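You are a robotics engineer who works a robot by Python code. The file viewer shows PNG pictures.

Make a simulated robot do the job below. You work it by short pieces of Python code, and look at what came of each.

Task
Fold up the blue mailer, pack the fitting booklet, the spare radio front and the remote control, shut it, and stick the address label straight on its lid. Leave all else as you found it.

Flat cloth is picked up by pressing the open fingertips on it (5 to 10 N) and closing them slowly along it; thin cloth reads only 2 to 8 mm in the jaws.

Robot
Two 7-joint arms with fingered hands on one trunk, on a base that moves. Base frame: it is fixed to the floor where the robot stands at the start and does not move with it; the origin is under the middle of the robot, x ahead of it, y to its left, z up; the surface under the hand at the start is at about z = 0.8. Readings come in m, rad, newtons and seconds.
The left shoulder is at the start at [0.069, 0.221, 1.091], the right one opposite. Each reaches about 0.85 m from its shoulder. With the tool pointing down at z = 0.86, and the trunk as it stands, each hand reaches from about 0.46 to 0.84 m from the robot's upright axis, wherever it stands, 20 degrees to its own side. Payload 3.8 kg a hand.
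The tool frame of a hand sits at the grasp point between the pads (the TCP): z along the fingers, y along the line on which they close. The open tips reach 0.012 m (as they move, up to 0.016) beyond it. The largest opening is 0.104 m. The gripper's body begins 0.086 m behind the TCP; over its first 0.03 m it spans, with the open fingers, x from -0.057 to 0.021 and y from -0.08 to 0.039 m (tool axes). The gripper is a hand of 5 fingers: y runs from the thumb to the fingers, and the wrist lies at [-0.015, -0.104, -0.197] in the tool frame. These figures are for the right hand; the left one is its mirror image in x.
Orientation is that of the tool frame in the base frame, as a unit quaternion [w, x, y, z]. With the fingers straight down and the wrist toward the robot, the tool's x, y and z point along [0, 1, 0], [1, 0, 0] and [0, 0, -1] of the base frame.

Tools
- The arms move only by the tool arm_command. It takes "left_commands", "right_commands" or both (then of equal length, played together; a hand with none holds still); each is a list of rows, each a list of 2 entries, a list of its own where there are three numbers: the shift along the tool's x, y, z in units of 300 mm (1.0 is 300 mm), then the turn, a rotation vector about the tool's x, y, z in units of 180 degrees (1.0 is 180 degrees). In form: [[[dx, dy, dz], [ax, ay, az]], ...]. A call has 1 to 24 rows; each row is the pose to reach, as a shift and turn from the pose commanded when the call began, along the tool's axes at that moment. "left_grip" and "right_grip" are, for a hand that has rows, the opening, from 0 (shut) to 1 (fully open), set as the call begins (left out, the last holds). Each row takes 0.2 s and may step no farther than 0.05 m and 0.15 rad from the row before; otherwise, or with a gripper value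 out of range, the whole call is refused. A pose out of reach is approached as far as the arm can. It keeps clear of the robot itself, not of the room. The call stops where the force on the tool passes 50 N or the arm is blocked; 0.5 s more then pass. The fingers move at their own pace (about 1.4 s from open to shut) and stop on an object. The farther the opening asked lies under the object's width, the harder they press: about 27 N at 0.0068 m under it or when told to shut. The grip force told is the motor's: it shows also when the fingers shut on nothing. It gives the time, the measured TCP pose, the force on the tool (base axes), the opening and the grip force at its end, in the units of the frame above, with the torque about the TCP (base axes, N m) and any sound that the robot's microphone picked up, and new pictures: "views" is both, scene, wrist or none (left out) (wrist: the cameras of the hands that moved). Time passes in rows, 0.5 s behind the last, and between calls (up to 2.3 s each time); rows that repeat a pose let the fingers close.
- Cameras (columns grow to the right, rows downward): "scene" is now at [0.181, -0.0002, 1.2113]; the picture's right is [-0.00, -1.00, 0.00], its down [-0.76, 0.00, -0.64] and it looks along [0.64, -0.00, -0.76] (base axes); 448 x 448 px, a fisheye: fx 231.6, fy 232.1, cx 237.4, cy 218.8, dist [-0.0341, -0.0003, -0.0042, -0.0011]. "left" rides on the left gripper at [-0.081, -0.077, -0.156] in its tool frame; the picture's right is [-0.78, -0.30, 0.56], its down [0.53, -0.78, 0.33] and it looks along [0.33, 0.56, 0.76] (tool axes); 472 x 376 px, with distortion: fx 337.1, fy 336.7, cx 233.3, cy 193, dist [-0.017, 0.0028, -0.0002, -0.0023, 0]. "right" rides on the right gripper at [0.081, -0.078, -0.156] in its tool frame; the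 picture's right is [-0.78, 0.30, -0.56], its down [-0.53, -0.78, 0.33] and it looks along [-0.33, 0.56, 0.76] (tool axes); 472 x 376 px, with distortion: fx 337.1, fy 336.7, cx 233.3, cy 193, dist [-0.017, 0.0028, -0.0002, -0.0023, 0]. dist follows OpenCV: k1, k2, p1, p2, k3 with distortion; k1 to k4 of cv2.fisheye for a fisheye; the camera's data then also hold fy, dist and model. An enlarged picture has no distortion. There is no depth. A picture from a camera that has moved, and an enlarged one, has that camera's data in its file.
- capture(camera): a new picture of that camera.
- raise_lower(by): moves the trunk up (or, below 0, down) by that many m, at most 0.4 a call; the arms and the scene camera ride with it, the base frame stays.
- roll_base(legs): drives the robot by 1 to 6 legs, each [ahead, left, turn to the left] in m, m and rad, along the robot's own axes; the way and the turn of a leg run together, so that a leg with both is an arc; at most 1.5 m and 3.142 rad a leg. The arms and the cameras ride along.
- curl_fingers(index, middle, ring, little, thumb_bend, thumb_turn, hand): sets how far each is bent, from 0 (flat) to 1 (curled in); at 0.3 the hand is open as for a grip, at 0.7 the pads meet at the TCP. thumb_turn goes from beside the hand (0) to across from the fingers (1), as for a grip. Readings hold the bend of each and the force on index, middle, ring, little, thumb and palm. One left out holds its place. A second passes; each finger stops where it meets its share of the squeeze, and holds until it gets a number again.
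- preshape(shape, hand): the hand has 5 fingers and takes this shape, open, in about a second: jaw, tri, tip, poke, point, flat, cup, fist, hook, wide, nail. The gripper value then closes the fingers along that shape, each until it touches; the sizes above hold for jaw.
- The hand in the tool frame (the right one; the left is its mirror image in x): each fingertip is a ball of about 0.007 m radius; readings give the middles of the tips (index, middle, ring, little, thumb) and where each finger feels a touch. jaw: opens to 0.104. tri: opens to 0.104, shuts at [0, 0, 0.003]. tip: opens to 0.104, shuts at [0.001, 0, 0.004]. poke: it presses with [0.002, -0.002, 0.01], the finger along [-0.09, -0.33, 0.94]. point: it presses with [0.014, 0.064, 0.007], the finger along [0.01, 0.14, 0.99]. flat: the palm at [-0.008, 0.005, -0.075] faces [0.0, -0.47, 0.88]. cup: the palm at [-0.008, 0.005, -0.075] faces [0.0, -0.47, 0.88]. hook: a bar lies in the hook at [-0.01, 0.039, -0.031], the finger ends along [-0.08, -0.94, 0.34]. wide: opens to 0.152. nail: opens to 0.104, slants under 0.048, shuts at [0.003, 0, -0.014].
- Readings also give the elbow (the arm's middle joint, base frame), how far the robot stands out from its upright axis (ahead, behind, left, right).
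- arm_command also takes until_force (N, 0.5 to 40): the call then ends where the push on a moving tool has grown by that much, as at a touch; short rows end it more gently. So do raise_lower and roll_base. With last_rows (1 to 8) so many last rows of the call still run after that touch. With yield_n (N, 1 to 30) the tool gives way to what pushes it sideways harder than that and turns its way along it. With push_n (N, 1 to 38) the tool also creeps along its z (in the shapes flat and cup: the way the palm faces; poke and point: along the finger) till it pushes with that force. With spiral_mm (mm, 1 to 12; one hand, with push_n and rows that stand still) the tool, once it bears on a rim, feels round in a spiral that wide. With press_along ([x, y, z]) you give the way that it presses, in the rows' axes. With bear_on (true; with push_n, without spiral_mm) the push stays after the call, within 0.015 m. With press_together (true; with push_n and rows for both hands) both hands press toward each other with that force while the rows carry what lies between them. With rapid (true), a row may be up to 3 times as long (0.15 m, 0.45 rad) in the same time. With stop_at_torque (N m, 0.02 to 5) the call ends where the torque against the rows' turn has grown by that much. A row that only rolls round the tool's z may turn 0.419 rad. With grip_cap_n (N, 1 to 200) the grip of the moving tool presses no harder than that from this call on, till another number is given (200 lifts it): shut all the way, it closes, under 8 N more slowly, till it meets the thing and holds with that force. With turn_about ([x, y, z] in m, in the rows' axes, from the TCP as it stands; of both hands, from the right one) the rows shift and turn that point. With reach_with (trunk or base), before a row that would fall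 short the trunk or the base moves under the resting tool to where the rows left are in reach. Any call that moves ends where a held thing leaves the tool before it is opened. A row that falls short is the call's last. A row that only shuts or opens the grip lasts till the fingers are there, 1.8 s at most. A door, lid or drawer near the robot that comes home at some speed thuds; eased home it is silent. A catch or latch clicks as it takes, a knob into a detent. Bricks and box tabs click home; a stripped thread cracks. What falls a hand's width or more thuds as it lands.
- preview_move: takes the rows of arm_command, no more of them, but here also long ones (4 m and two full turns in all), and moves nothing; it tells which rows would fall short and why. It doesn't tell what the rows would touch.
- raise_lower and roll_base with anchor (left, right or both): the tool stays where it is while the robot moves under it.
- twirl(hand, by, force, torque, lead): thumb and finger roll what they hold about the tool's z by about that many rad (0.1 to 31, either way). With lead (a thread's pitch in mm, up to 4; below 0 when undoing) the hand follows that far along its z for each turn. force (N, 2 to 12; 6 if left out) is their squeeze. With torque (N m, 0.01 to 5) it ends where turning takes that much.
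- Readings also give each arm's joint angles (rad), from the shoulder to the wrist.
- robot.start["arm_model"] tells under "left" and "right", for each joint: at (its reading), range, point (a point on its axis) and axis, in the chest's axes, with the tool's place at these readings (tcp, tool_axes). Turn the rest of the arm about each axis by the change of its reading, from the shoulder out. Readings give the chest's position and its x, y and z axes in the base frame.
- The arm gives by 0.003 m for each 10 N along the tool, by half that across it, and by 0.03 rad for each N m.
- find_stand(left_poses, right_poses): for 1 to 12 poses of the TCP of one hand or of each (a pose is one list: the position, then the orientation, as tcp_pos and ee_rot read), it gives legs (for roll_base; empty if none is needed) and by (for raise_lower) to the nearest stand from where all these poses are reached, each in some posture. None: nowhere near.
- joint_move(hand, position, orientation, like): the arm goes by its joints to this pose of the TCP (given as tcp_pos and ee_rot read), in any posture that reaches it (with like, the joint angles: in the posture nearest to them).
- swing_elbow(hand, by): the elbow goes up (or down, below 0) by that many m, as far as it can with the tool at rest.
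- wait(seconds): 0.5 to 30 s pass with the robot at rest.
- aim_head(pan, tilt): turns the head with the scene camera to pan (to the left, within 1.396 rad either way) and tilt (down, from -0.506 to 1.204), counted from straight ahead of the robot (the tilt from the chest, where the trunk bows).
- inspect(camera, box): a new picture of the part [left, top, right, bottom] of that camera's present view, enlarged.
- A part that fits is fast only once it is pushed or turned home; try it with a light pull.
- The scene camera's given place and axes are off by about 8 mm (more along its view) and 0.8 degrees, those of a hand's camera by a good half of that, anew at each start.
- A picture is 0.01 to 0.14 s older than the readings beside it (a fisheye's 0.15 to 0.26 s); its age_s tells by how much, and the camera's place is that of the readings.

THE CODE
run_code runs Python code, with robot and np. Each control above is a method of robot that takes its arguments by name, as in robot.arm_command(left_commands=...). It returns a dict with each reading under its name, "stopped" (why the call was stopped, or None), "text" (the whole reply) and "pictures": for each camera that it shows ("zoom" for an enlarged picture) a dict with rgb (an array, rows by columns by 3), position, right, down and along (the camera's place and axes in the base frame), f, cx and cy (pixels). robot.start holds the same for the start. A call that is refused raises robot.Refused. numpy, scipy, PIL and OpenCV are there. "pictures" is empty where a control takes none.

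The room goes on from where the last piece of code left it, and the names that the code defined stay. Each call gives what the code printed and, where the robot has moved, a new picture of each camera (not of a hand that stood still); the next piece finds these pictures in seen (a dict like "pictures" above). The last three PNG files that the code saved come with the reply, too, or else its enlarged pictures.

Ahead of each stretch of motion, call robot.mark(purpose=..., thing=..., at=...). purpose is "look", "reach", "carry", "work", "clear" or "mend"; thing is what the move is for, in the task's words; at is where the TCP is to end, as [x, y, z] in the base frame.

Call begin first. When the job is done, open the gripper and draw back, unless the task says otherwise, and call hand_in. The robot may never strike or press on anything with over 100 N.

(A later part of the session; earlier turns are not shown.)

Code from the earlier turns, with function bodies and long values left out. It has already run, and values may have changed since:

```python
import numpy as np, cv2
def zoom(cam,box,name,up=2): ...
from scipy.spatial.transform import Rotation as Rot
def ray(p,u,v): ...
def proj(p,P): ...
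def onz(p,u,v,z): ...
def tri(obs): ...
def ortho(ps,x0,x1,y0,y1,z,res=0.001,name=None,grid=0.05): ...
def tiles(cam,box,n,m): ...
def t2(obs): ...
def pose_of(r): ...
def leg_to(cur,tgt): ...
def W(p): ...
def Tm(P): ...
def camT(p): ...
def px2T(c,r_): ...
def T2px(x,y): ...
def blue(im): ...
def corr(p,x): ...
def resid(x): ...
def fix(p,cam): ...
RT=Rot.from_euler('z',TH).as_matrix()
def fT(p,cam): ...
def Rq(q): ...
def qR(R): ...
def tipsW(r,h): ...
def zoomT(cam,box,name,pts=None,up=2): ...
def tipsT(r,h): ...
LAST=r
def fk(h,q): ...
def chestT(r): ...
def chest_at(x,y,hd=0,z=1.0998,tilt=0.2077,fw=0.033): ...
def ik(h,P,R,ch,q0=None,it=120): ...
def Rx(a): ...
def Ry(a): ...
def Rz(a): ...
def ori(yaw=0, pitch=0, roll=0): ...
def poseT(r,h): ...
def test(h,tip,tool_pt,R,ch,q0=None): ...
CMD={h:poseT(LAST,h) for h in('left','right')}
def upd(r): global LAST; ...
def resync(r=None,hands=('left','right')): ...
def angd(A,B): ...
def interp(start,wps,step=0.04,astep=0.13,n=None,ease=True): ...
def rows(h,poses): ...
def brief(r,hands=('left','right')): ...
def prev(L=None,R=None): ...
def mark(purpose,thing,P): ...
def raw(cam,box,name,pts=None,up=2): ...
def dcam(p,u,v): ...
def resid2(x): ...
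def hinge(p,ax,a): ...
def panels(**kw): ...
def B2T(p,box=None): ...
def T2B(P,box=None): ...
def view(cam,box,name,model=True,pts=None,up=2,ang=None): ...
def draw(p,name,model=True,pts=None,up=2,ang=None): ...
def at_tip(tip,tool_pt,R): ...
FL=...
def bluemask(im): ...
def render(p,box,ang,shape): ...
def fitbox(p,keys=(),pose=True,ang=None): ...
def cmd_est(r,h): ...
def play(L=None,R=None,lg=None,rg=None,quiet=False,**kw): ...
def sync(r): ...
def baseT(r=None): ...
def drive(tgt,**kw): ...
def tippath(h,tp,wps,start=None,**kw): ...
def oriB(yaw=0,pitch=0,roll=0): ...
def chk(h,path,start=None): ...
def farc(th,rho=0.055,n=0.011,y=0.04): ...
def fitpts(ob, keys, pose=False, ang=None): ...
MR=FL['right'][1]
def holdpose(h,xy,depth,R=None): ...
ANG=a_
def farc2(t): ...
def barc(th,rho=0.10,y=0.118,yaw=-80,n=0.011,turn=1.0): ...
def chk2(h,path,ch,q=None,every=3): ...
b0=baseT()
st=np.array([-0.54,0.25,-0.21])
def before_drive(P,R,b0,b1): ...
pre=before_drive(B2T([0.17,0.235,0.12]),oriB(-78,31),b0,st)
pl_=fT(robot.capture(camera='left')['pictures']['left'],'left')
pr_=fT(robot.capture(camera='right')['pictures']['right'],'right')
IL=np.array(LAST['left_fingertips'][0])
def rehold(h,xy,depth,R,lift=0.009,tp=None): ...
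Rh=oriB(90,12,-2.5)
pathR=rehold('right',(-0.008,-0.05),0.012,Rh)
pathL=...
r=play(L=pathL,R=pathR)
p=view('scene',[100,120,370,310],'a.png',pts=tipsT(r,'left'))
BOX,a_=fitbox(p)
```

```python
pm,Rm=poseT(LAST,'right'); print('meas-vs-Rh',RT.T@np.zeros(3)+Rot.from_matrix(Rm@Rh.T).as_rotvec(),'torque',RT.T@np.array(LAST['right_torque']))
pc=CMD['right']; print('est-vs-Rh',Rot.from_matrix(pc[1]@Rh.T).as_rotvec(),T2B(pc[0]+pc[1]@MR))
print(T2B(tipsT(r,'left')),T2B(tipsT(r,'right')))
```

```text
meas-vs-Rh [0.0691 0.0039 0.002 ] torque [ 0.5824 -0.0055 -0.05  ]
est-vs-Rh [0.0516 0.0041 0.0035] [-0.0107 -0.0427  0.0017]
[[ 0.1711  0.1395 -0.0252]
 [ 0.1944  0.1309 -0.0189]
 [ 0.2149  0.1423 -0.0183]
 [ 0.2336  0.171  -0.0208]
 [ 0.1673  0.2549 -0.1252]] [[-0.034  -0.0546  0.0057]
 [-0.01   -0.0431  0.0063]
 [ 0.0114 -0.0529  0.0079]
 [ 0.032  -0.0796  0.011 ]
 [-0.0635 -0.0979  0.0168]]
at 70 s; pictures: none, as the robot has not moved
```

```python
IL=np.array(LAST['left_fingertips'][0])
pathR=tippath('right',MR,[(B2T([-0.0105,-0.043,0.0045-0.013]),Rh)],n=3)
def barc2(t):
    y=np.interp(t,[14,40],[0.1385,0.116])
    return barc(t,rho=0.098,y=y,yaw=-82,n=0.012,turn=0.6)
pathL=[CMD['left']]*2+[at_tip(barc2(t)[0],IL,barc2(t)[1]) for t in [-4,0,5,11,17,24,31,38,45,52,59,66,73,80,86,90]]
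chk('left',pathL)
mark('work','back wall of the blue mailer',pathL[-1][0])
r=play(L=pathL,R=pathR); print(T2B(tipsT(r,'left')),T2B(tipsT(r,'right')))
ANG.update(b=86,lid=14)
p=view('scene',[100,70,370,310],'a.png',pts=tipsT(r,'left'))
pl_=fT(robot.capture(camera='left')['pictures']['left'],'left'); draw(pl_,'b.png')
```

```text
left 18 rows; max step 0.014 ang 0.073 ikerr 0.0003 q [ 0.34  0.51  0.09  1.74  1.77 -1.09 -2.07] elbow [-0.34  0.57  0.84] wrist [-0.02  0.52  0.92]
  off target right [0.0003 0.0029 0.0032] 0.012
t 74.2 stopped: None
  left [0.07   0.3242 0.8643] F [ 2.5  1.2 -0.9] gap 0.1388 ff [2.6, 0.1, 0.1, 0.0, 0.1, 0.1] q [ 0.34  0.54  0.06  1.75  1.79 -1.05 -2.07]
  right [-0.1066  0.0066  0.7602] F [-1.2  0.7 14.2] gap 0.0 ff [4.4, 8.7, 1.3, 0.1, 0.0, 0.1] q [ 0.61  0.64 -0.39  1.63  1.61 -1.5  -1.32]
   ["left joints allow a turn about the tool's z of: [4.014, -1.396]", "right joints allow a turn about the tool's z of: [2.967, -2.094]", 'left_touch: [[-0.0163, 0.0762, -0.049], -, -, -, -]', 'right_touch: [[0.0119, 0.0946, -0.0198], [-0.0101, 0.1063, -0.0159], [-0.0316, 0.0957, -0.0178], -, -]']
[[0.0874 0.1156 0.0972]
 [0.0974 0.1069 0.1199]
 [0.1086 0.1184 0.137 ]
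 [0.1207 0.1473 0.1511]
 [0.1625 0.2348 0.0373]] [[-0.0344 -0.0529  0.005 ]
 [-0.0107 -0.0423  0.0055]
 [ 0.0101 -0.0524  0.0058]
 [ 0.0326 -0.0768  0.0104]
 [-0.0642 -0.0963  0.0155]]
at 74 s; pictures: scene, left, a.png, b.png
```

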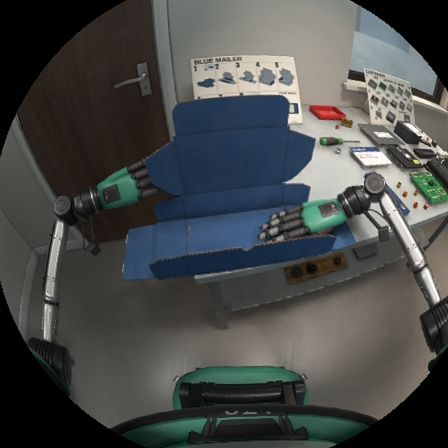

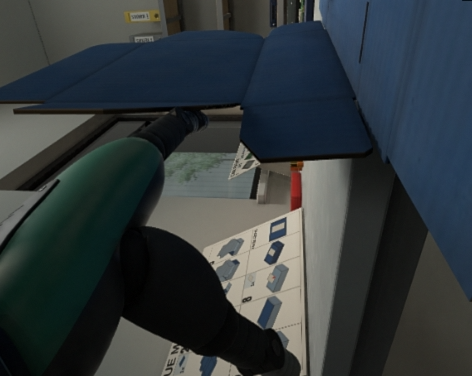

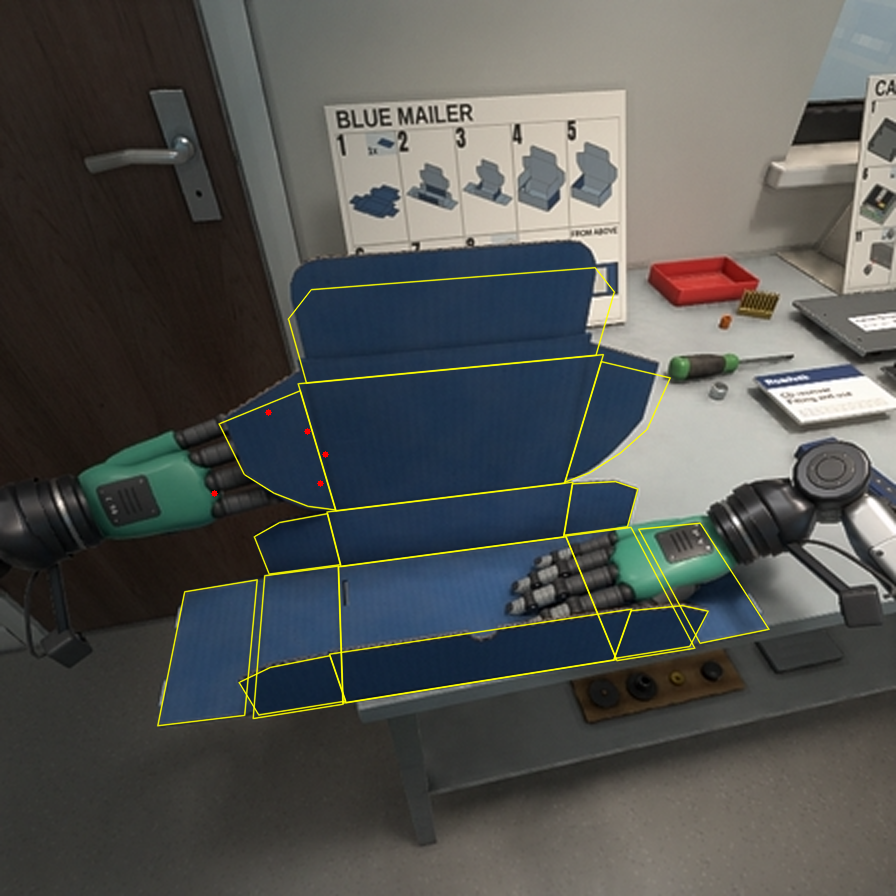

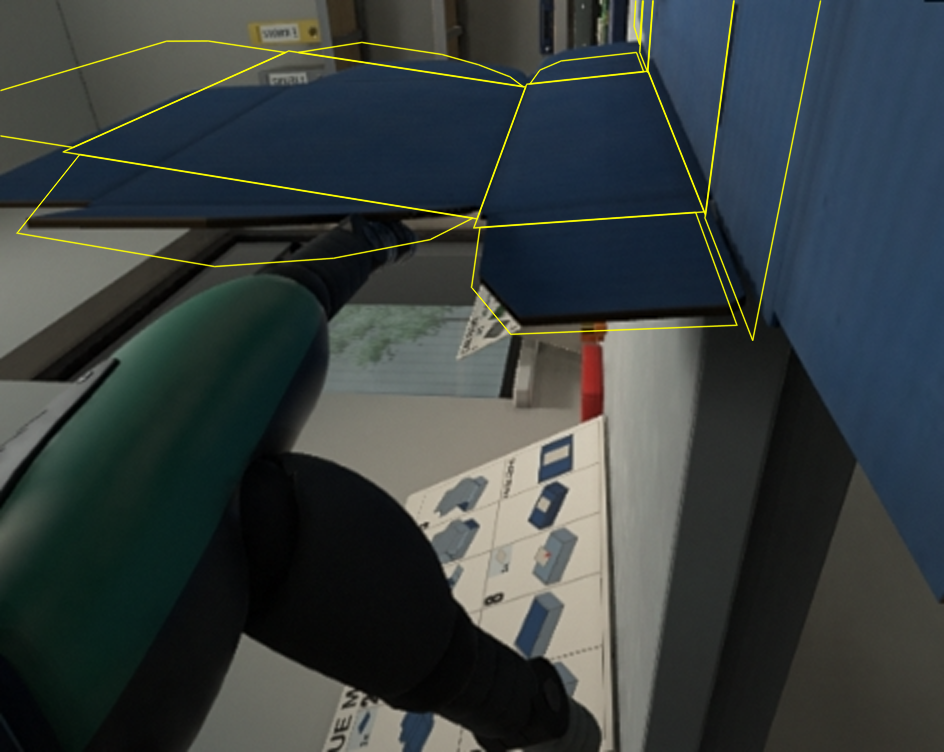

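```python
def barc3(t):
    return barc(t,rho=0.098,y=np.interp(t,[90,120],[0.116,0.11]),yaw=np.interp(t,[90,120],[-82,-88]),n=0.012,turn=0.6)
pathL=[at_tip(barc3(t)[0],IL,barc3(t)[1]) for t in [95,101,108,115,122,128,133,136]]
chk('left',pathL)
mark('work','back wall of the blue mailer',pathL[-1][0])
r=play(L=pathL); brief(r,('right',)); print(T2B(tipsT(r,'left')))
ANG.update(b=132,lid=12,wl=10)
p=view('scene',[100,90,370,330],'a.png',pts=tipsT(r,'left'))
pl_=fT(robot.capture(camera='left')['pictures']['left'],'left'); draw(pl_,'b.png')
pr_=fT(robot.capture(camera='right')['pictures']['right'],'right'); draw(pr_,'c.png')
```

```text
left 8 rows; max step 0.010 ang 0.077 ikerr 0.0000 q [ 0.06  0.43  0.2   2.    1.83 -1.07 -2.61] elbow [-0.41  0.57  0.82] wrist [-0.1   0.52  0.9 ]
t 76.4 stopped: None
  left [0.0064 0.3204 0.8792] F [ 2.4 -1.5  1.8] gap 0.1391 ff [2.7, 0.0, 0.0, 0.1, 0.0, 0.0] q [ 0.06  0.41  0.2   2.    1.82 -1.06 -2.61]
   ["left joints allow a turn about the tool's z of: [3.84, -1.571]", 'left_touch: [[-0.0157, 0.0856, -0.037], -, -, -, -]', 'right_touch: [[0.0125, 0.0951, -0.0198], [-0.0099, 0.1046, -0.0159], -, -, -]']
t 76.4 stopped: None
  right [-0.1068  0.0068  0.7605] F [-1.9  2.5 13.4] gap 0.0958 ff [3.8, 10.5, 0.1, 0.0, 0.0, 1.0] q [ 0.61  0.64 -0.39  1.63  1.61 -1.5  -1.32]
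   ["left joints allow a turn about the tool's z of: [3.84, -1.571]", 'left_touch: [[-0.0157, 0.0856, -0.037], -, -, -, -]', 'right_touch: [[0.0125, 0.0951, -0.0198], [-0.0099, 0.1046, -0.0159], -, -, -]']
[[0.0114 0.1091 0.0781]
 [0.0104 0.0986 0.1004]
 [0.0126 0.108  0.1217]
 [0.0174 0.1349 0.1426]
 [0.1086 0.2282 0.0697]]
at 76 s; pictures: scene, right, left, a.png, b.png, c.png
```

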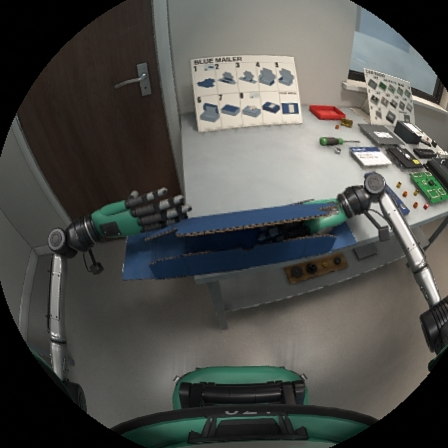

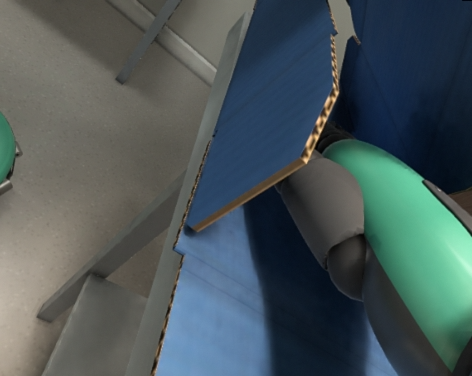

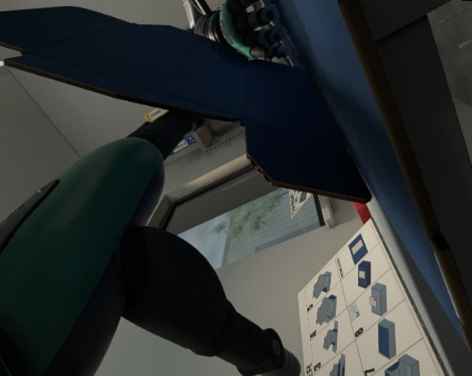

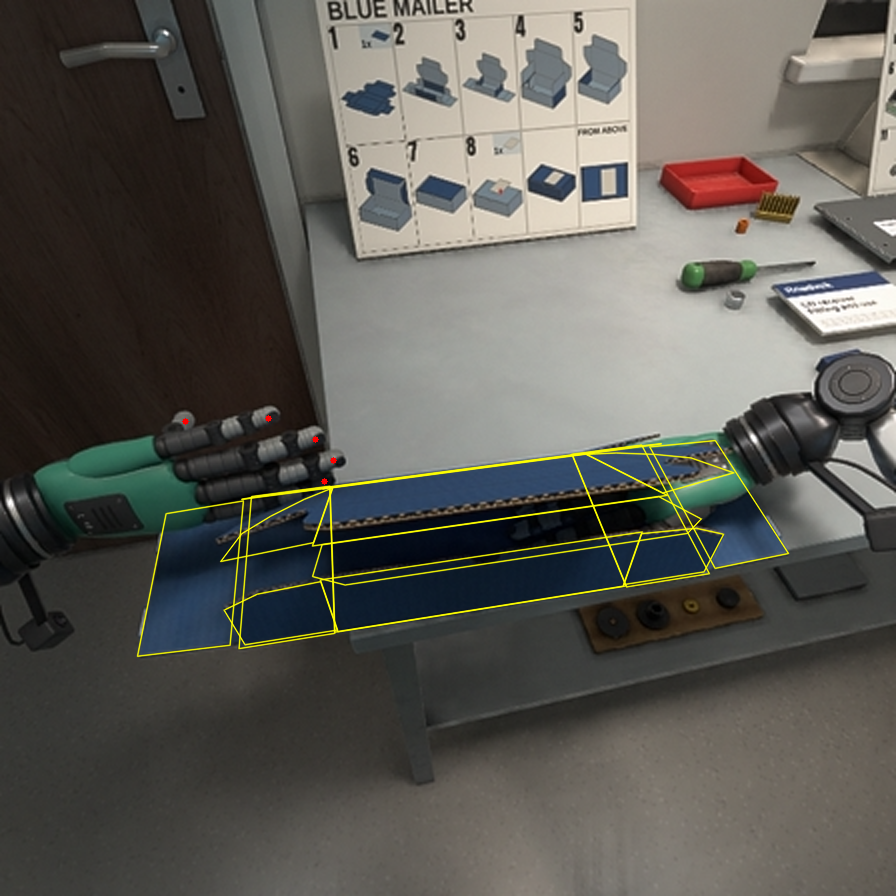

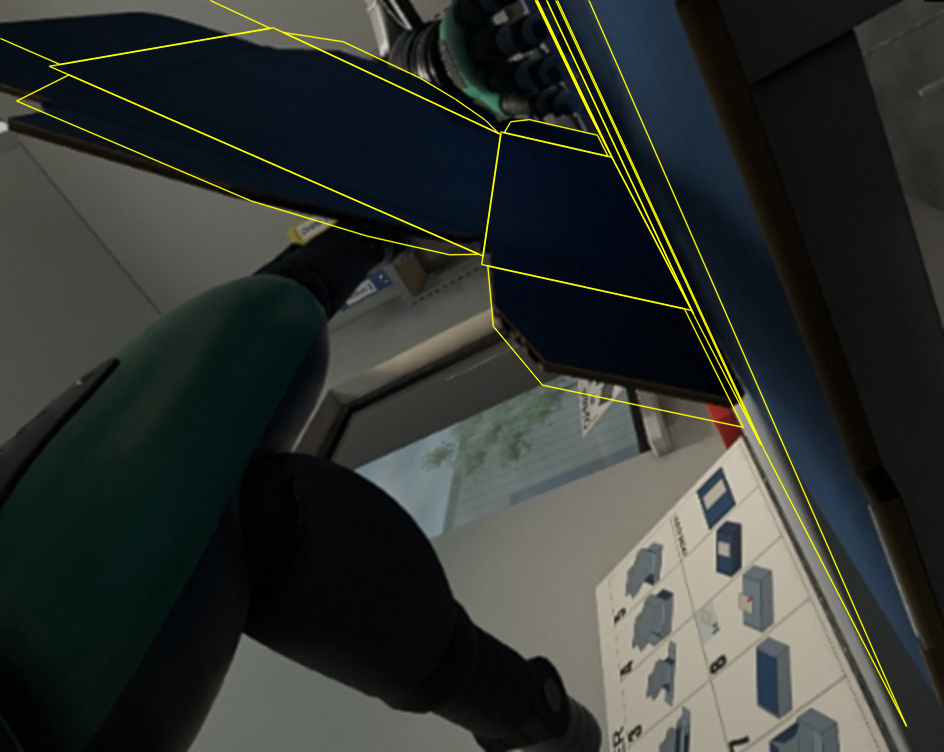

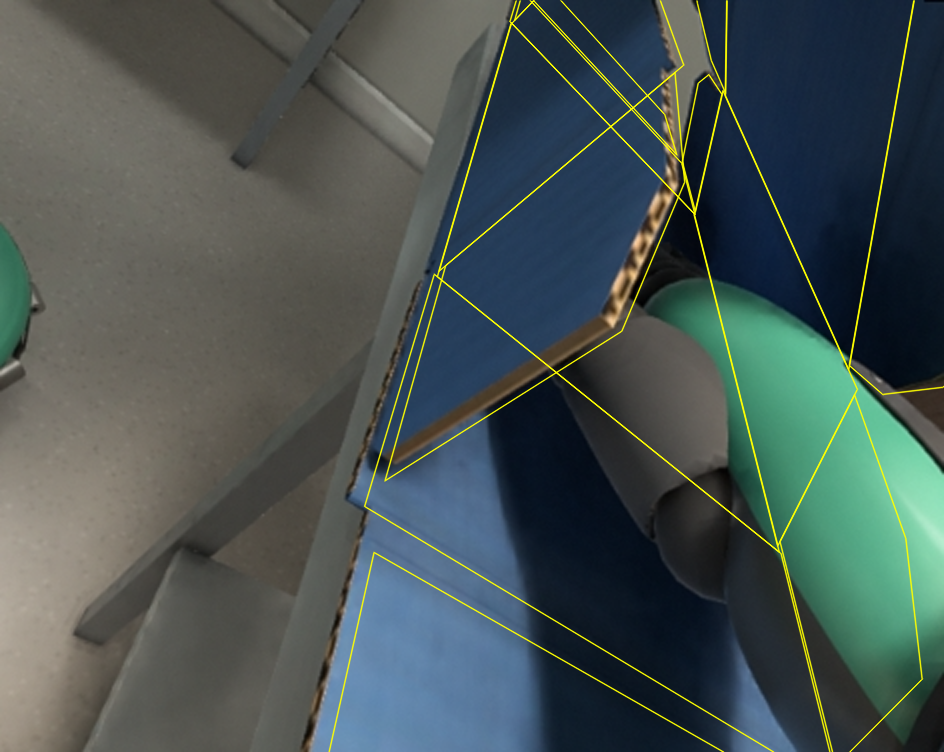

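```python
pathL=[at_tip(barc3(t)[0],IL,barc3(t)[1]) for t in [138,138,134,126,116,106,97,89]]
pathL+=tippath('left',IL,[(B2T([0.10,0.16,0.09]),Rz(BOX[2])@Ry(-35)@ori(-88,20)),(B2T([0.10,0.215,0.065]),oriB(-92,-3))],start=pathL[-1],step=0.03,astep=0.13)
chk('left',pathL)
mark('work','back wall of the blue mailer',pathL[-1][0])
r=play(L=pathL); brief(r,('right',)); print(T2B(tipsT(r,'left')))
ANG.update(b=90,lid=0,wl=0)
p=view('scene',[100,70,370,310],'a.png',pts=tipsT(r,'left'))
pl_=fT(robot.capture(camera='left')['pictures']['left'],'left'); draw(pl_,'b.png')
```

```text
left 18 rows; max step 0.018 ang 0.129 ikerr 0.0002 q [ 0.96  0.86 -0.4   1.41  1.54 -1.71 -1.17] elbow [-0.23  0.62  0.96] wrist [0.07 0.54 1.06]
t 81.0 stopped: None
  left [0.0505 0.4449 0.8536] F [ 0.3 -0.6 -0.1] gap 0.1406 ff [0.0, 0.1, 0.0, 0.0, 0.0, 0.0] q [ 0.95  0.85 -0.39  1.42  1.53 -1.71 -1.16]
   ["left joints allow a turn about the tool's z of: [1.92, -2.443]", 'right_touch: [[0.0115, 0.0952, -0.0189], [-0.0109, 0.1055, -0.0152], -, -, -]']
t 81.0 stopped: None
  right [-0.1064  0.0072  0.7599] F [-0.7  1.9 15.5] gap 0.0958 ff [3.0, 11.6, 0.0, 0.0, 0.1, 0.1] q [ 0.61  0.64 -0.39  1.63  1.61 -1.5  -1.32]
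   ["left joints allow a turn about the tool's z of: [1.92, -2.443]", 'right_touch: [[0.0115, 0.0952, -0.0189], [-0.0109, 0.1055, -0.0152], -, -, -]']
[[0.1017 0.2112 0.0685]
 [0.1236 0.199  0.0638]
 [0.1456 0.205  0.0693]
 [0.1686 0.2268 0.0825]
 [0.1178 0.364  0.0516]]
at 81 s; pictures: scene, left, a.png, b.png
```

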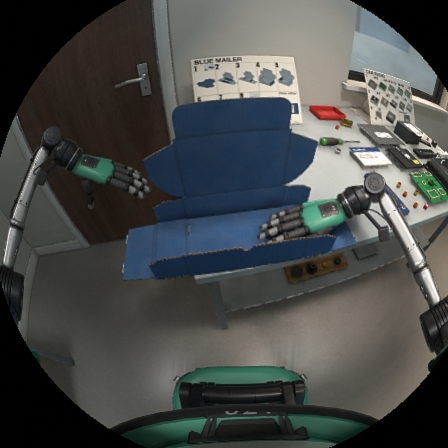

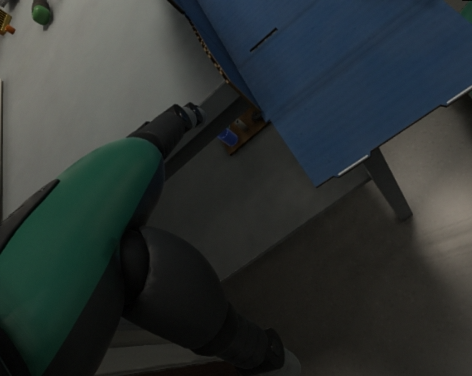

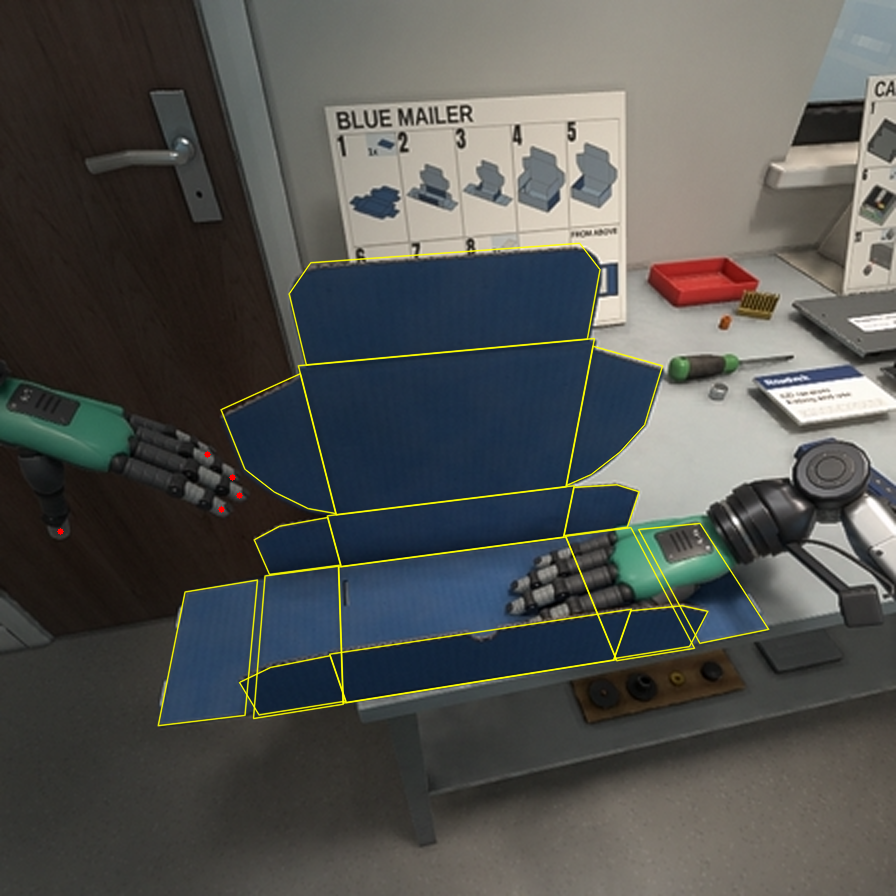

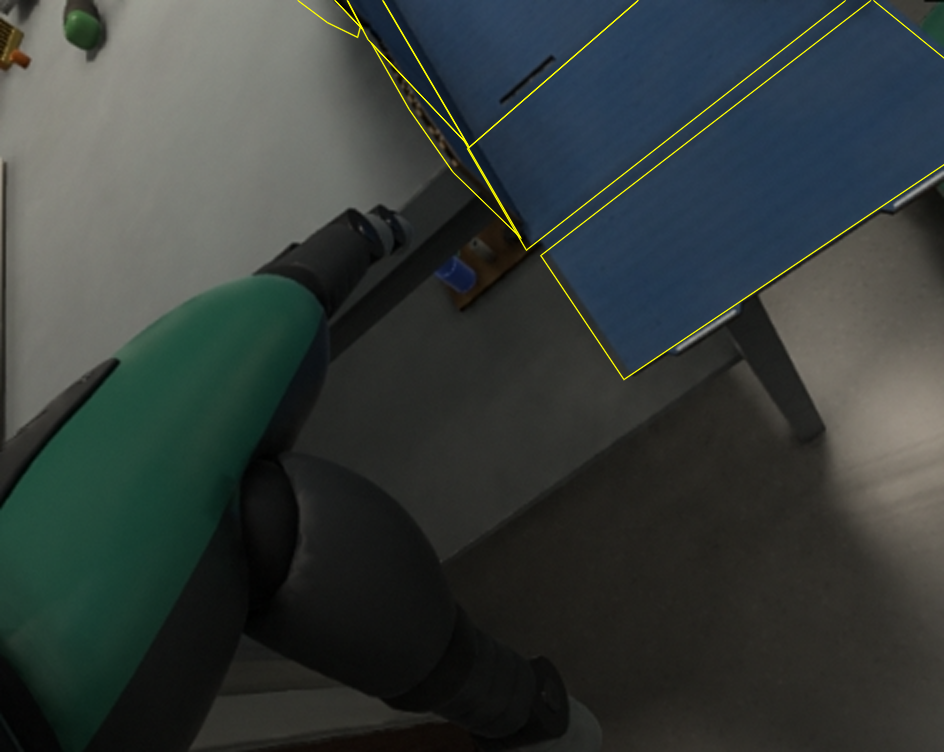

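```python
r=robot.curl_fingers(index=0.03,middle=0.9,ring=0.9,little=0.9,thumb_bend=0.6,hand='left'); upd(r)
def eararc(fb,s,be,rho=0.052,n=0.0095,z=0.033):
    # fb=+1 back ear, -1 front ear; s=+1 left, -1 right
    b=np.radians(be); d=np.array([-np.sin(b),np.cos(b)]); nn=np.array([np.cos(b),np.sin(b)])
    q=np.array([0.0745,0.1155])+rho*d+n*nn
    return B2T([fb*q[0],s*q[1],z])
IL=np.array([-0.0109,0.092,-0.0199])
wps=[(B2T([0.096,0.175,0.038]),oriB(-92,-8))]+[(eararc(1,1,b),oriB(np.interp(b,[0,60,140],[-92,-85,-68]),-10)) for b in list(range(-5,136,10))+[142]]
pathL=tippath('left',IL,wps,step=0.013)
chk('left',pathL); prev(L=pathL)
mark('work','back left ear of the blue mailer',pathL[-1][0])
r=play(L=pathL); brief(r,('right',)); print(r['left_fingertips']); print(T2B(tipsT(r,'left')))
ANG.update(bl=137)
p=view('scene',[110,140,270,300],'a.png',pts=tipsT(r,'left'))
pl_=fT(robot.capture(camera='left')['pictures']['left'],'left'); draw(pl_,'b.png')
```

```text
left 17 rows; max step 0.015 ang 0.050 ikerr 0.0002 q [ 0.73  0.84 -0.48  2.08  1.19 -1.53 -0.24] elbow [-0.26  0.62  0.93] wrist [-0.07  0.39  1.04]
every row is in reach
left fingertips at the last pose, as now bent (base frame): [[0.615, 0.771, 0.836], [0.635, 0.816, 0.813], [0.655, 0.824, 0.821], [0.683, 0.829, 0.842], [0.62, 0.902, 0.834]]
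  off target left [ 0.0015 -0.0037 -0.0011] 0.003
t 86.2 stopped: None
  left [-0.0605  0.3131  0.832 ] F [-3.2  2.2  2.1] gap 0.1018 ff [4.1, 0.0, 0.1, 0.0, 0.0, 0.0] q [ 0.74  0.84 -0.5   2.08  1.19 -1.52 -0.24]
   ["left joints allow a turn about the tool's z of: [2.967, -2.793]", 'left_touch: [[-0.0054, 0.1014, -0.022], -, -, -, -]', 'right_touch: [[0.0117, 0.0941, -0.0185], [-0.0105, 0.1054, -0.0148], -, -, -]']
t 86.2 stopped: None
  right [-0.1068  0.0073  0.7607] F [-0.1  1.1 14. ] gap 0.0958 ff [1.5, 12.5, 0.1, 0.1, 0.0, 0.0] q [ 0.61  0.64 -0.39  1.63  1.61 -1.5  -1.32]
   ["left joints allow a turn about the tool's z of: [2.967, -2.793]", 'left_touch: [[-0.0054, 0.1014, -0.022], -, -, -, -]', 'right_touch: [[0.0117, 0.0941, -0.0185], [-0.0105, 0.1054, -0.0148], -, -, -]']
[[-0.0094, 0.0943, -0.0203], [0.0107, -0.0139, -0.0391], [0.0248, -0.0163, -0.0433], [0.0396, -0.0172, -0.0502], [0.0007, -0.0204, 0.0031]]
[[0.038  0.0753 0.0328]
 [0.0182 0.1788 0.0697]
 [0.0307 0.1856 0.0743]
 [0.0445 0.1908 0.0813]
 [0.0041 0.1878 0.0292]]
at 86 s; pictures: scene, left, a.png, b.png
```

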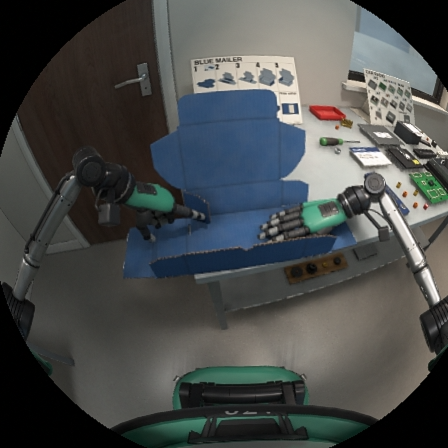

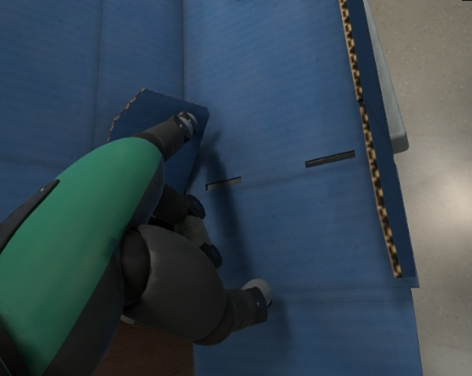

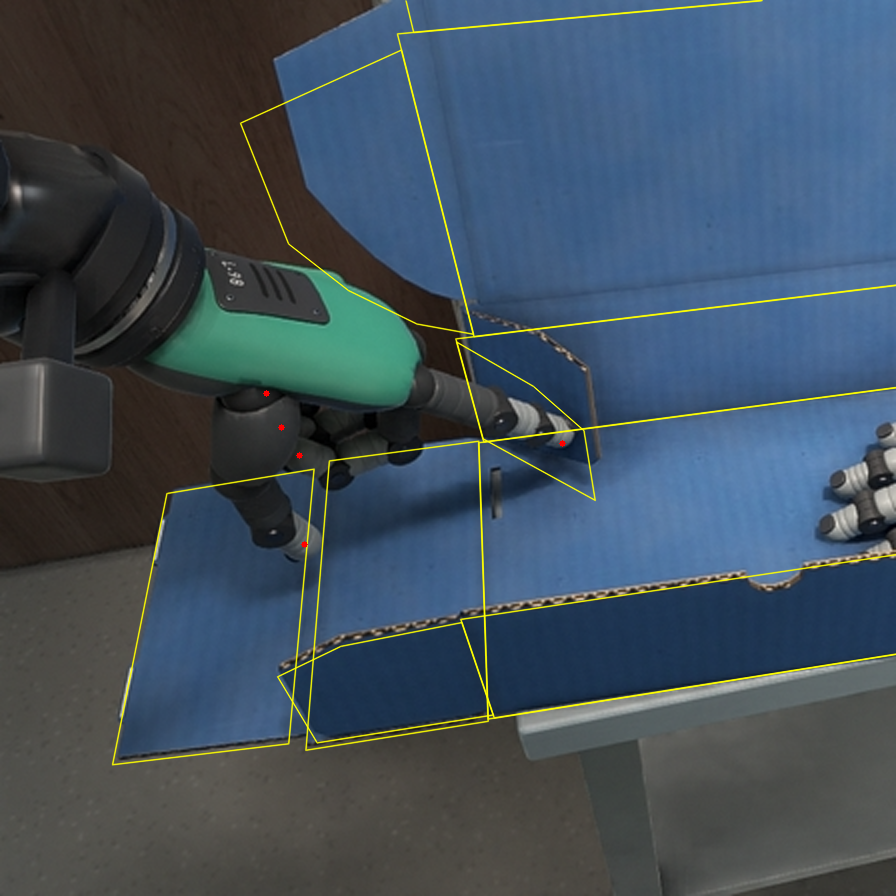

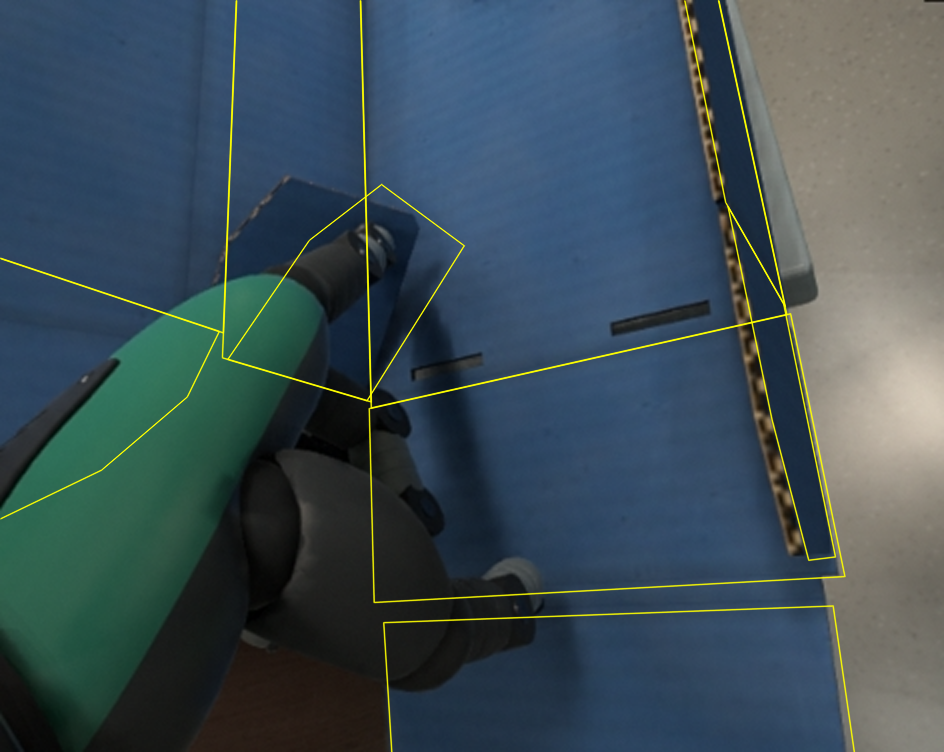

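```python
b_,a_=fitpts([(pl_,288,178,'bl',2),(pl_,420,218,'bl',1),(p,589,368,'bl',2),(p,601,464,'bl',1),(p,275,60,'wl',4),(p,113,760,'il',1),(p,165,492,'il',2),(p,279,668,'fl',2),(pl_,795,553,'fl',2)],['b','bl','lid','f'],pose=True); print(b_,a_)
```

```text
res [0.6 1.1 1.1 0.5 1.1 1.1 2.2 0.7 1.1]
[-0.0812  0.1446 -3.1847] {'f': 96.1, 'b': 67.9, 'lid': 4.4, 'wl': 0, 'bl': 142.6}
at 86 s; pictures: none, as the robot has not moved
```

```python
BOX=np.array([-0.0812,0.1446,-3.1])
wps=[(eararc(1,1,b),oriB(-72,-10)) for b in (125,105,85)]+[(B2T([0.0,0.175,0.038]),oriB(-80,-10)),(B2T([-0.04,0.207,0.038]),oriB(-85,-10)),(B2T([-0.093,0.205,0.034]),oriB(-88,-10)),(B2T([-0.098,0.175,0.029]),oriB(-90,-10))]
p1=tippath('left',IL,wps,step=0.024)
mark('reach','front left ear of the blue mailer',p1[-1][0])
r=play(L=p1)
ANG.update(b=90,bl=96,f=94,lid=0)
p=view('scene',[110,120,290,300],'a.png',pts=tipsT(r,'left'))
pl_=fT(robot.capture(camera='left')['pictures']['left'],'left'); draw(pl_,'b.png')
```

```text
off target left [-0.0014  0.0022  0.0033] 0.005
t 89.4 stopped: None
  left [-0.155   0.4202  0.8319] F [ 0.1  0.8 -0.6] gap 0.1017 ff [0.0, 0.0, 0.0, 0.0, 0.1, 0.1] q [-0.07  1.27  0.21  2.34  1.62 -1.36 -0.75]
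   ["left joints allow a turn about the tool's z of: [2.967, -0.349]", 'right_touch: [[0.0113, 0.0948, -0.0195], [-0.0109, 0.1056, -0.0156], -, -, -]']
at 89 s; pictures: scene, left, a.png, b.png
```

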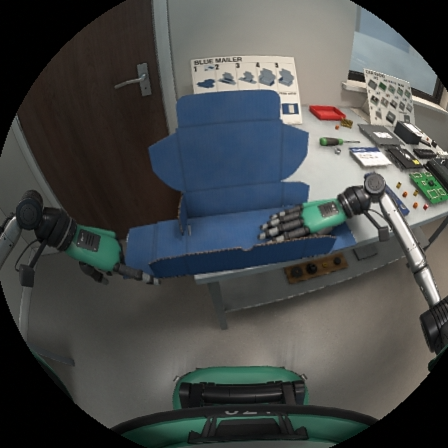

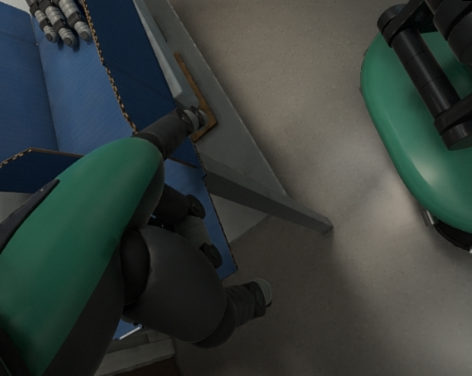

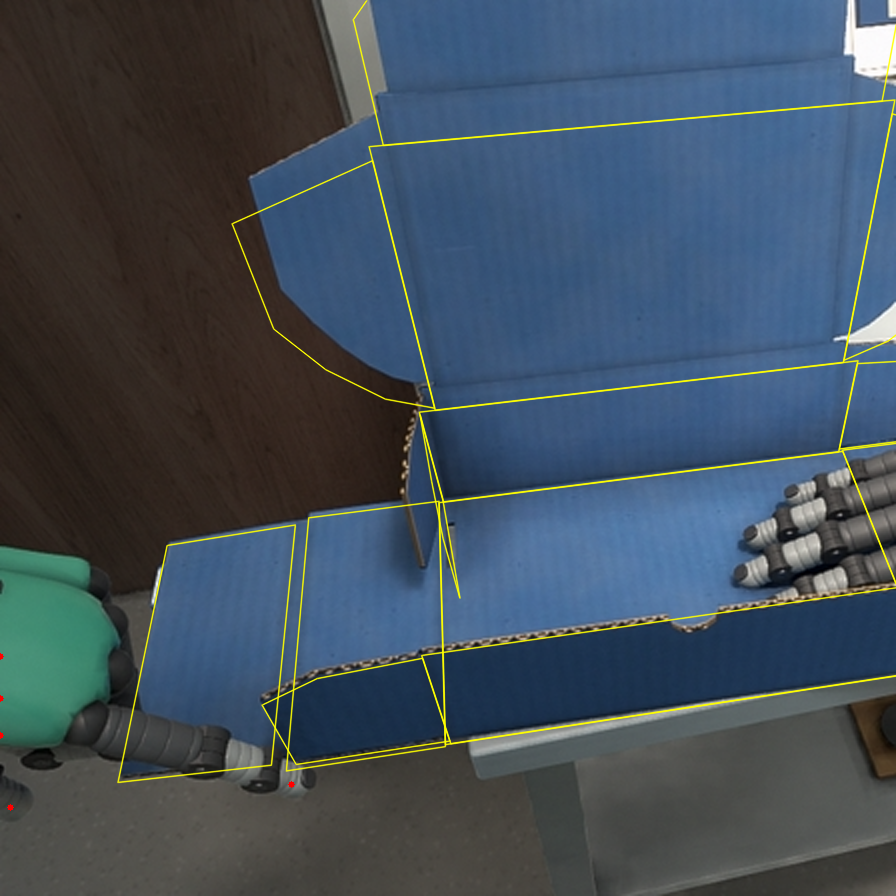

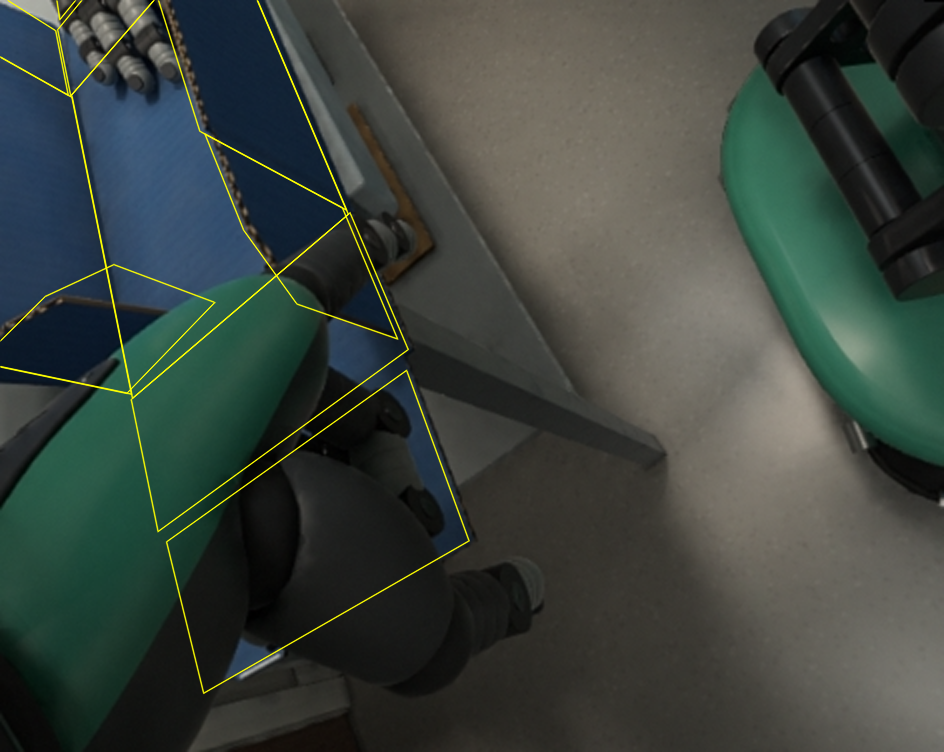

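```python
b_,a_=fitpts([(pl_,58,298,'bl',2),(p,404,495,'bl',2),(p,423,568,'bl',1),(p,250,178,'wl',4),(p,378,96,'lid',2),(p,853,57,'lid',3),(p,119,779,'il',1),(p,165,545,'il',2),(p,263,698,'fl',2),(pl_,472,540,'il',1)],['b','bl','lid','f'],pose=True); print(b_,a_)
```

```text
res [2.4 0.9 3.9 1.3 1.1 0.3 1.1 0.9 0.1 1.4]
[-0.0808  0.1444 -3.0506] {'f': 97.3, 'b': 74.8, 'lid': 1.5, 'wl': 0, 'bl': 84.1}
at 89 s; pictures: none, as the robot has not moved
```

```python
ANG=a_; BOX=b_
IL=np.array(LAST['left_fingertips'][0]); print(IL)
wps=[(eararc(-1,1,b,rho=0.056,z=np.interp(b,[0,60],[0.022,0.016])),oriB(np.interp(b,[0,60,150],[-90,-88,-84]),np.interp(b,[-5,50],[-13,-22]))) for b in list(range(-5,146,10))+[154]]
pathL=tippath('left',IL,wps,step=0.014)
chk('left',pathL); prev(L=pathL)
mark('work','front left ear of the blue mailer',pathL[-1][0])
r=play(L=pathL); print(T2B(tipsT(r,'left')))
ANG.update(fl=150,f=88)
p=view('scene',[110,140,270,300],'a.png',pts=tipsT(r,'left'))
pl_=fT(robot.capture(camera='left')['pictures']['left'],'left'); draw(pl_,'b.png')
```

```text
[-0.0112  0.0929 -0.021 ]
left 14 rows; max step 0.014 ang 0.042 ikerr 0.0003 q [ 0.85  0.77 -0.65  2.14  1.19 -1.76 -0.32] elbow [-0.24  0.6   0.93] wrist [-0.1   0.33  1.06]
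every row is in reach
left fingertips at the last pose, as now bent (base frame): [[0.537, 0.786, 0.817], [0.578, 0.872, 0.874], [0.592, 0.87, 0.879], [0.606, 0.864, 0.885], [0.573, 0.895, 0.837]]
  off target left [ 0.0024  0.0019 -0.0035] 0.003
t 92.7 stopped: None
  left [-0.1089  0.3128  0.8315] F [5.4 4.3 2.5] gap 0.1017 ff [7.0, 0.1, 0.0, 0.1, 0.0, 0.0] q [ 0.84  0.78 -0.65  2.14  1.19 -1.75 -0.32]
   ["left joints allow a turn about the tool's z of: [2.967, -3.142]", 'left_touch: [[-0.0152, 0.0988, -0.0211], -, -, -, -]', 'right_touch: [[0.013, 0.0947, -0.0188], [-0.009, 0.1038, -0.0148], -, -, -]']
[[-0.0369  0.0719  0.0131]
 [-0.0264  0.1662  0.0698]
 [-0.0125  0.1685  0.0746]
 [ 0.0024  0.1685  0.0814]
 [-0.0388  0.1866  0.033 ]]
at 93 s; pictures: scene, left, a.png, b.png
```

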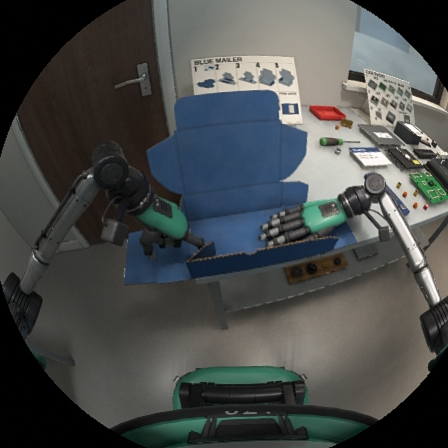

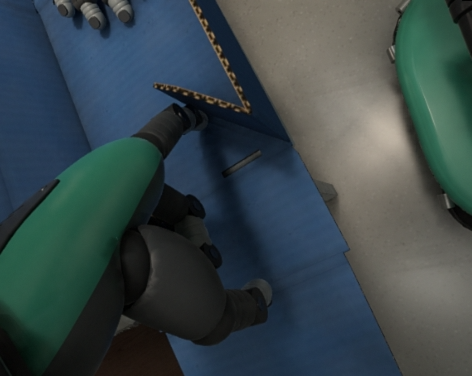

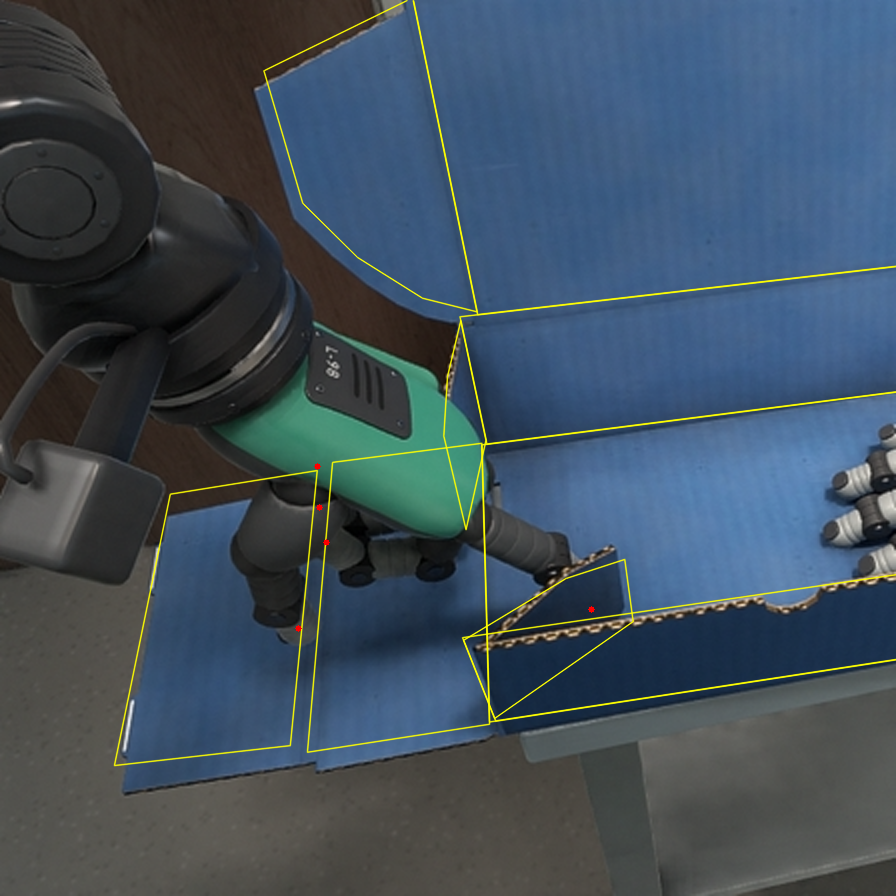

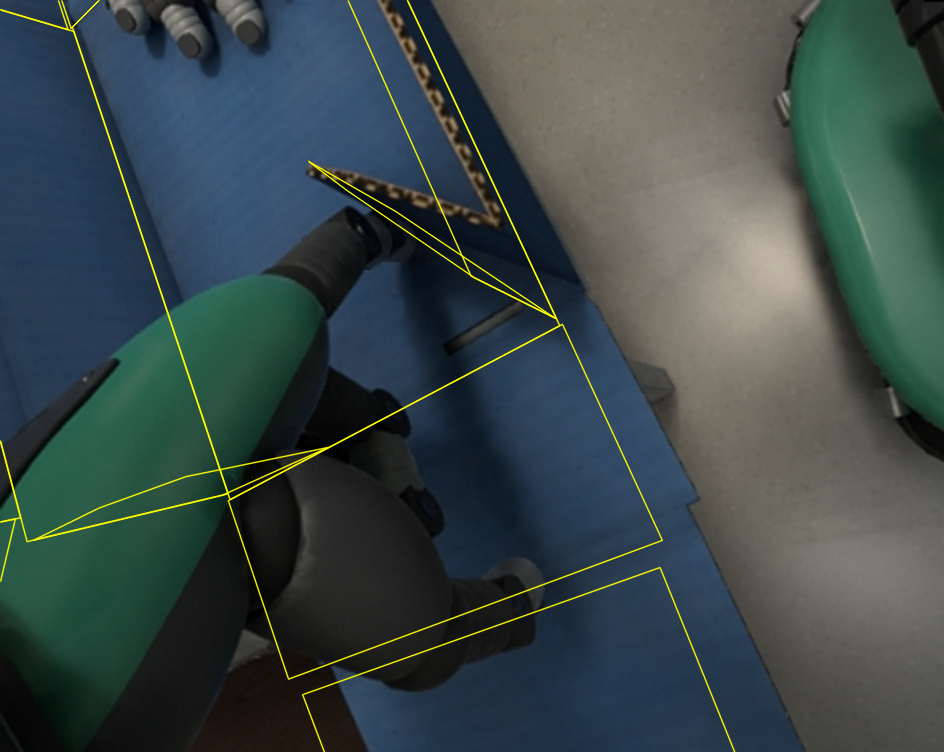

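```python
b_,a_=fitpts([(pl_,308,172,'fl',2),(pl_,500,221,'f',2),(p,613,548,'fl',2),(p,477,648,'f',2),(p,255,89,'wl',4),(p,123,793,'il',1),(p,168,516,'il',2),(pl_,699,498,'sl',1),(p,317,770,'sl',1)],['b','fl','f'],pose=True); print(b_,a_)
print(T2B(tipsT(r,'left'),b_),T2B(tipsT(r,'right'),b_))
```

```text
res [2.1 2.5 2.  3.2 0.7 1.2 0.3 3.9 2.8]
[-0.0859  0.1413 -1.1339] {'f': 87.9, 'b': 76.4, 'lid': 1.5, 'wl': 0, 'bl': 84.1, 'fl': 139.3}
[[-0.0295  0.0763  0.0131]
 [-0.0158  0.1702  0.0698]
 [-0.0018  0.172   0.0746]
 [ 0.0131  0.1716  0.0814]
 [-0.0275  0.191   0.033 ]] [[-0.0302 -0.0494  0.0047]
 [-0.0078 -0.04    0.0041]
 [ 0.0159 -0.0493  0.0081]
 [ 0.0353 -0.0762  0.0116]
 [-0.0603 -0.0918  0.0162]]
at 93 s; pictures: none, as the robot has not moved
```

```python
BOX=b_; ANG=a_
r=robot.wait(seconds=2.0); upd(r); brief(r); print(r.get('left_mean force'))
wps=[(eararc(-1,1,b,rho=0.056,z=0.018),oriB(-86,-21)) for b in (125,105,85)]+[(B2T([-0.005,0.165,0.03]),oriB(-86,-18))]
p1=tippath('left',IL,wps,step=0.02)
mark('clear','front left ear of the blue mailer',p1[-1][0])
r=play(L=p1)
ANG.update(fl=85)
p=view('scene',[110,140,270,300],'a.png',pts=tipsT(r,'left'))
pl_=fT(robot.capture(camera='left')['pictures']['left'],'left'); draw(pl_,'b.png')
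```

```text
t 94.7 stopped: None
  left [-0.1085  0.3072  0.8338] F [ 6.9 -4.   1.8] gap 0.1007 ff [8.9, 0.0, 0.1, 0.1, 0.1, 0.1] q [ 0.84  0.78 -0.65  2.14  1.19 -1.74 -0.31]
  right [-0.1079  0.0048  0.7592] F [-5.3  0.5 13.9] gap 0.0001 ff [1.6, 12.0, 0.1, 0.1, 0.2, 0.0] q [ 0.61  0.64 -0.39  1.63  1.61 -1.51 -1.34]
   ['left_touch: [[-0.0158, 0.0976, -0.0206], -, -, -, -]', 'right_touch: [[0.0119, 0.0942, -0.0202], [-0.0101, 0.1045, -0.0161], -, -, -]']
[4.01, -1.37, 1.23]
t 96.5 stopped: None
  left [-0.0817  0.3999  0.8422] F [0.3 0.2 0.1] gap 0.1021 ff [0.0, 0.0, 0.0, 0.0, 0.0, 0.1] q [ 0.68  1.05 -0.4   2.1   1.41 -1.62 -0.58]
   ["left joints allow a turn about the tool's z of: [2.793, -1.571]", 'right_touch: [[0.0124, 0.0956, -0.0182], [-0.01, 0.105, -0.016], -, -, -]']
at 97 s; pictures: scene, right, left, a.png, b.png
```

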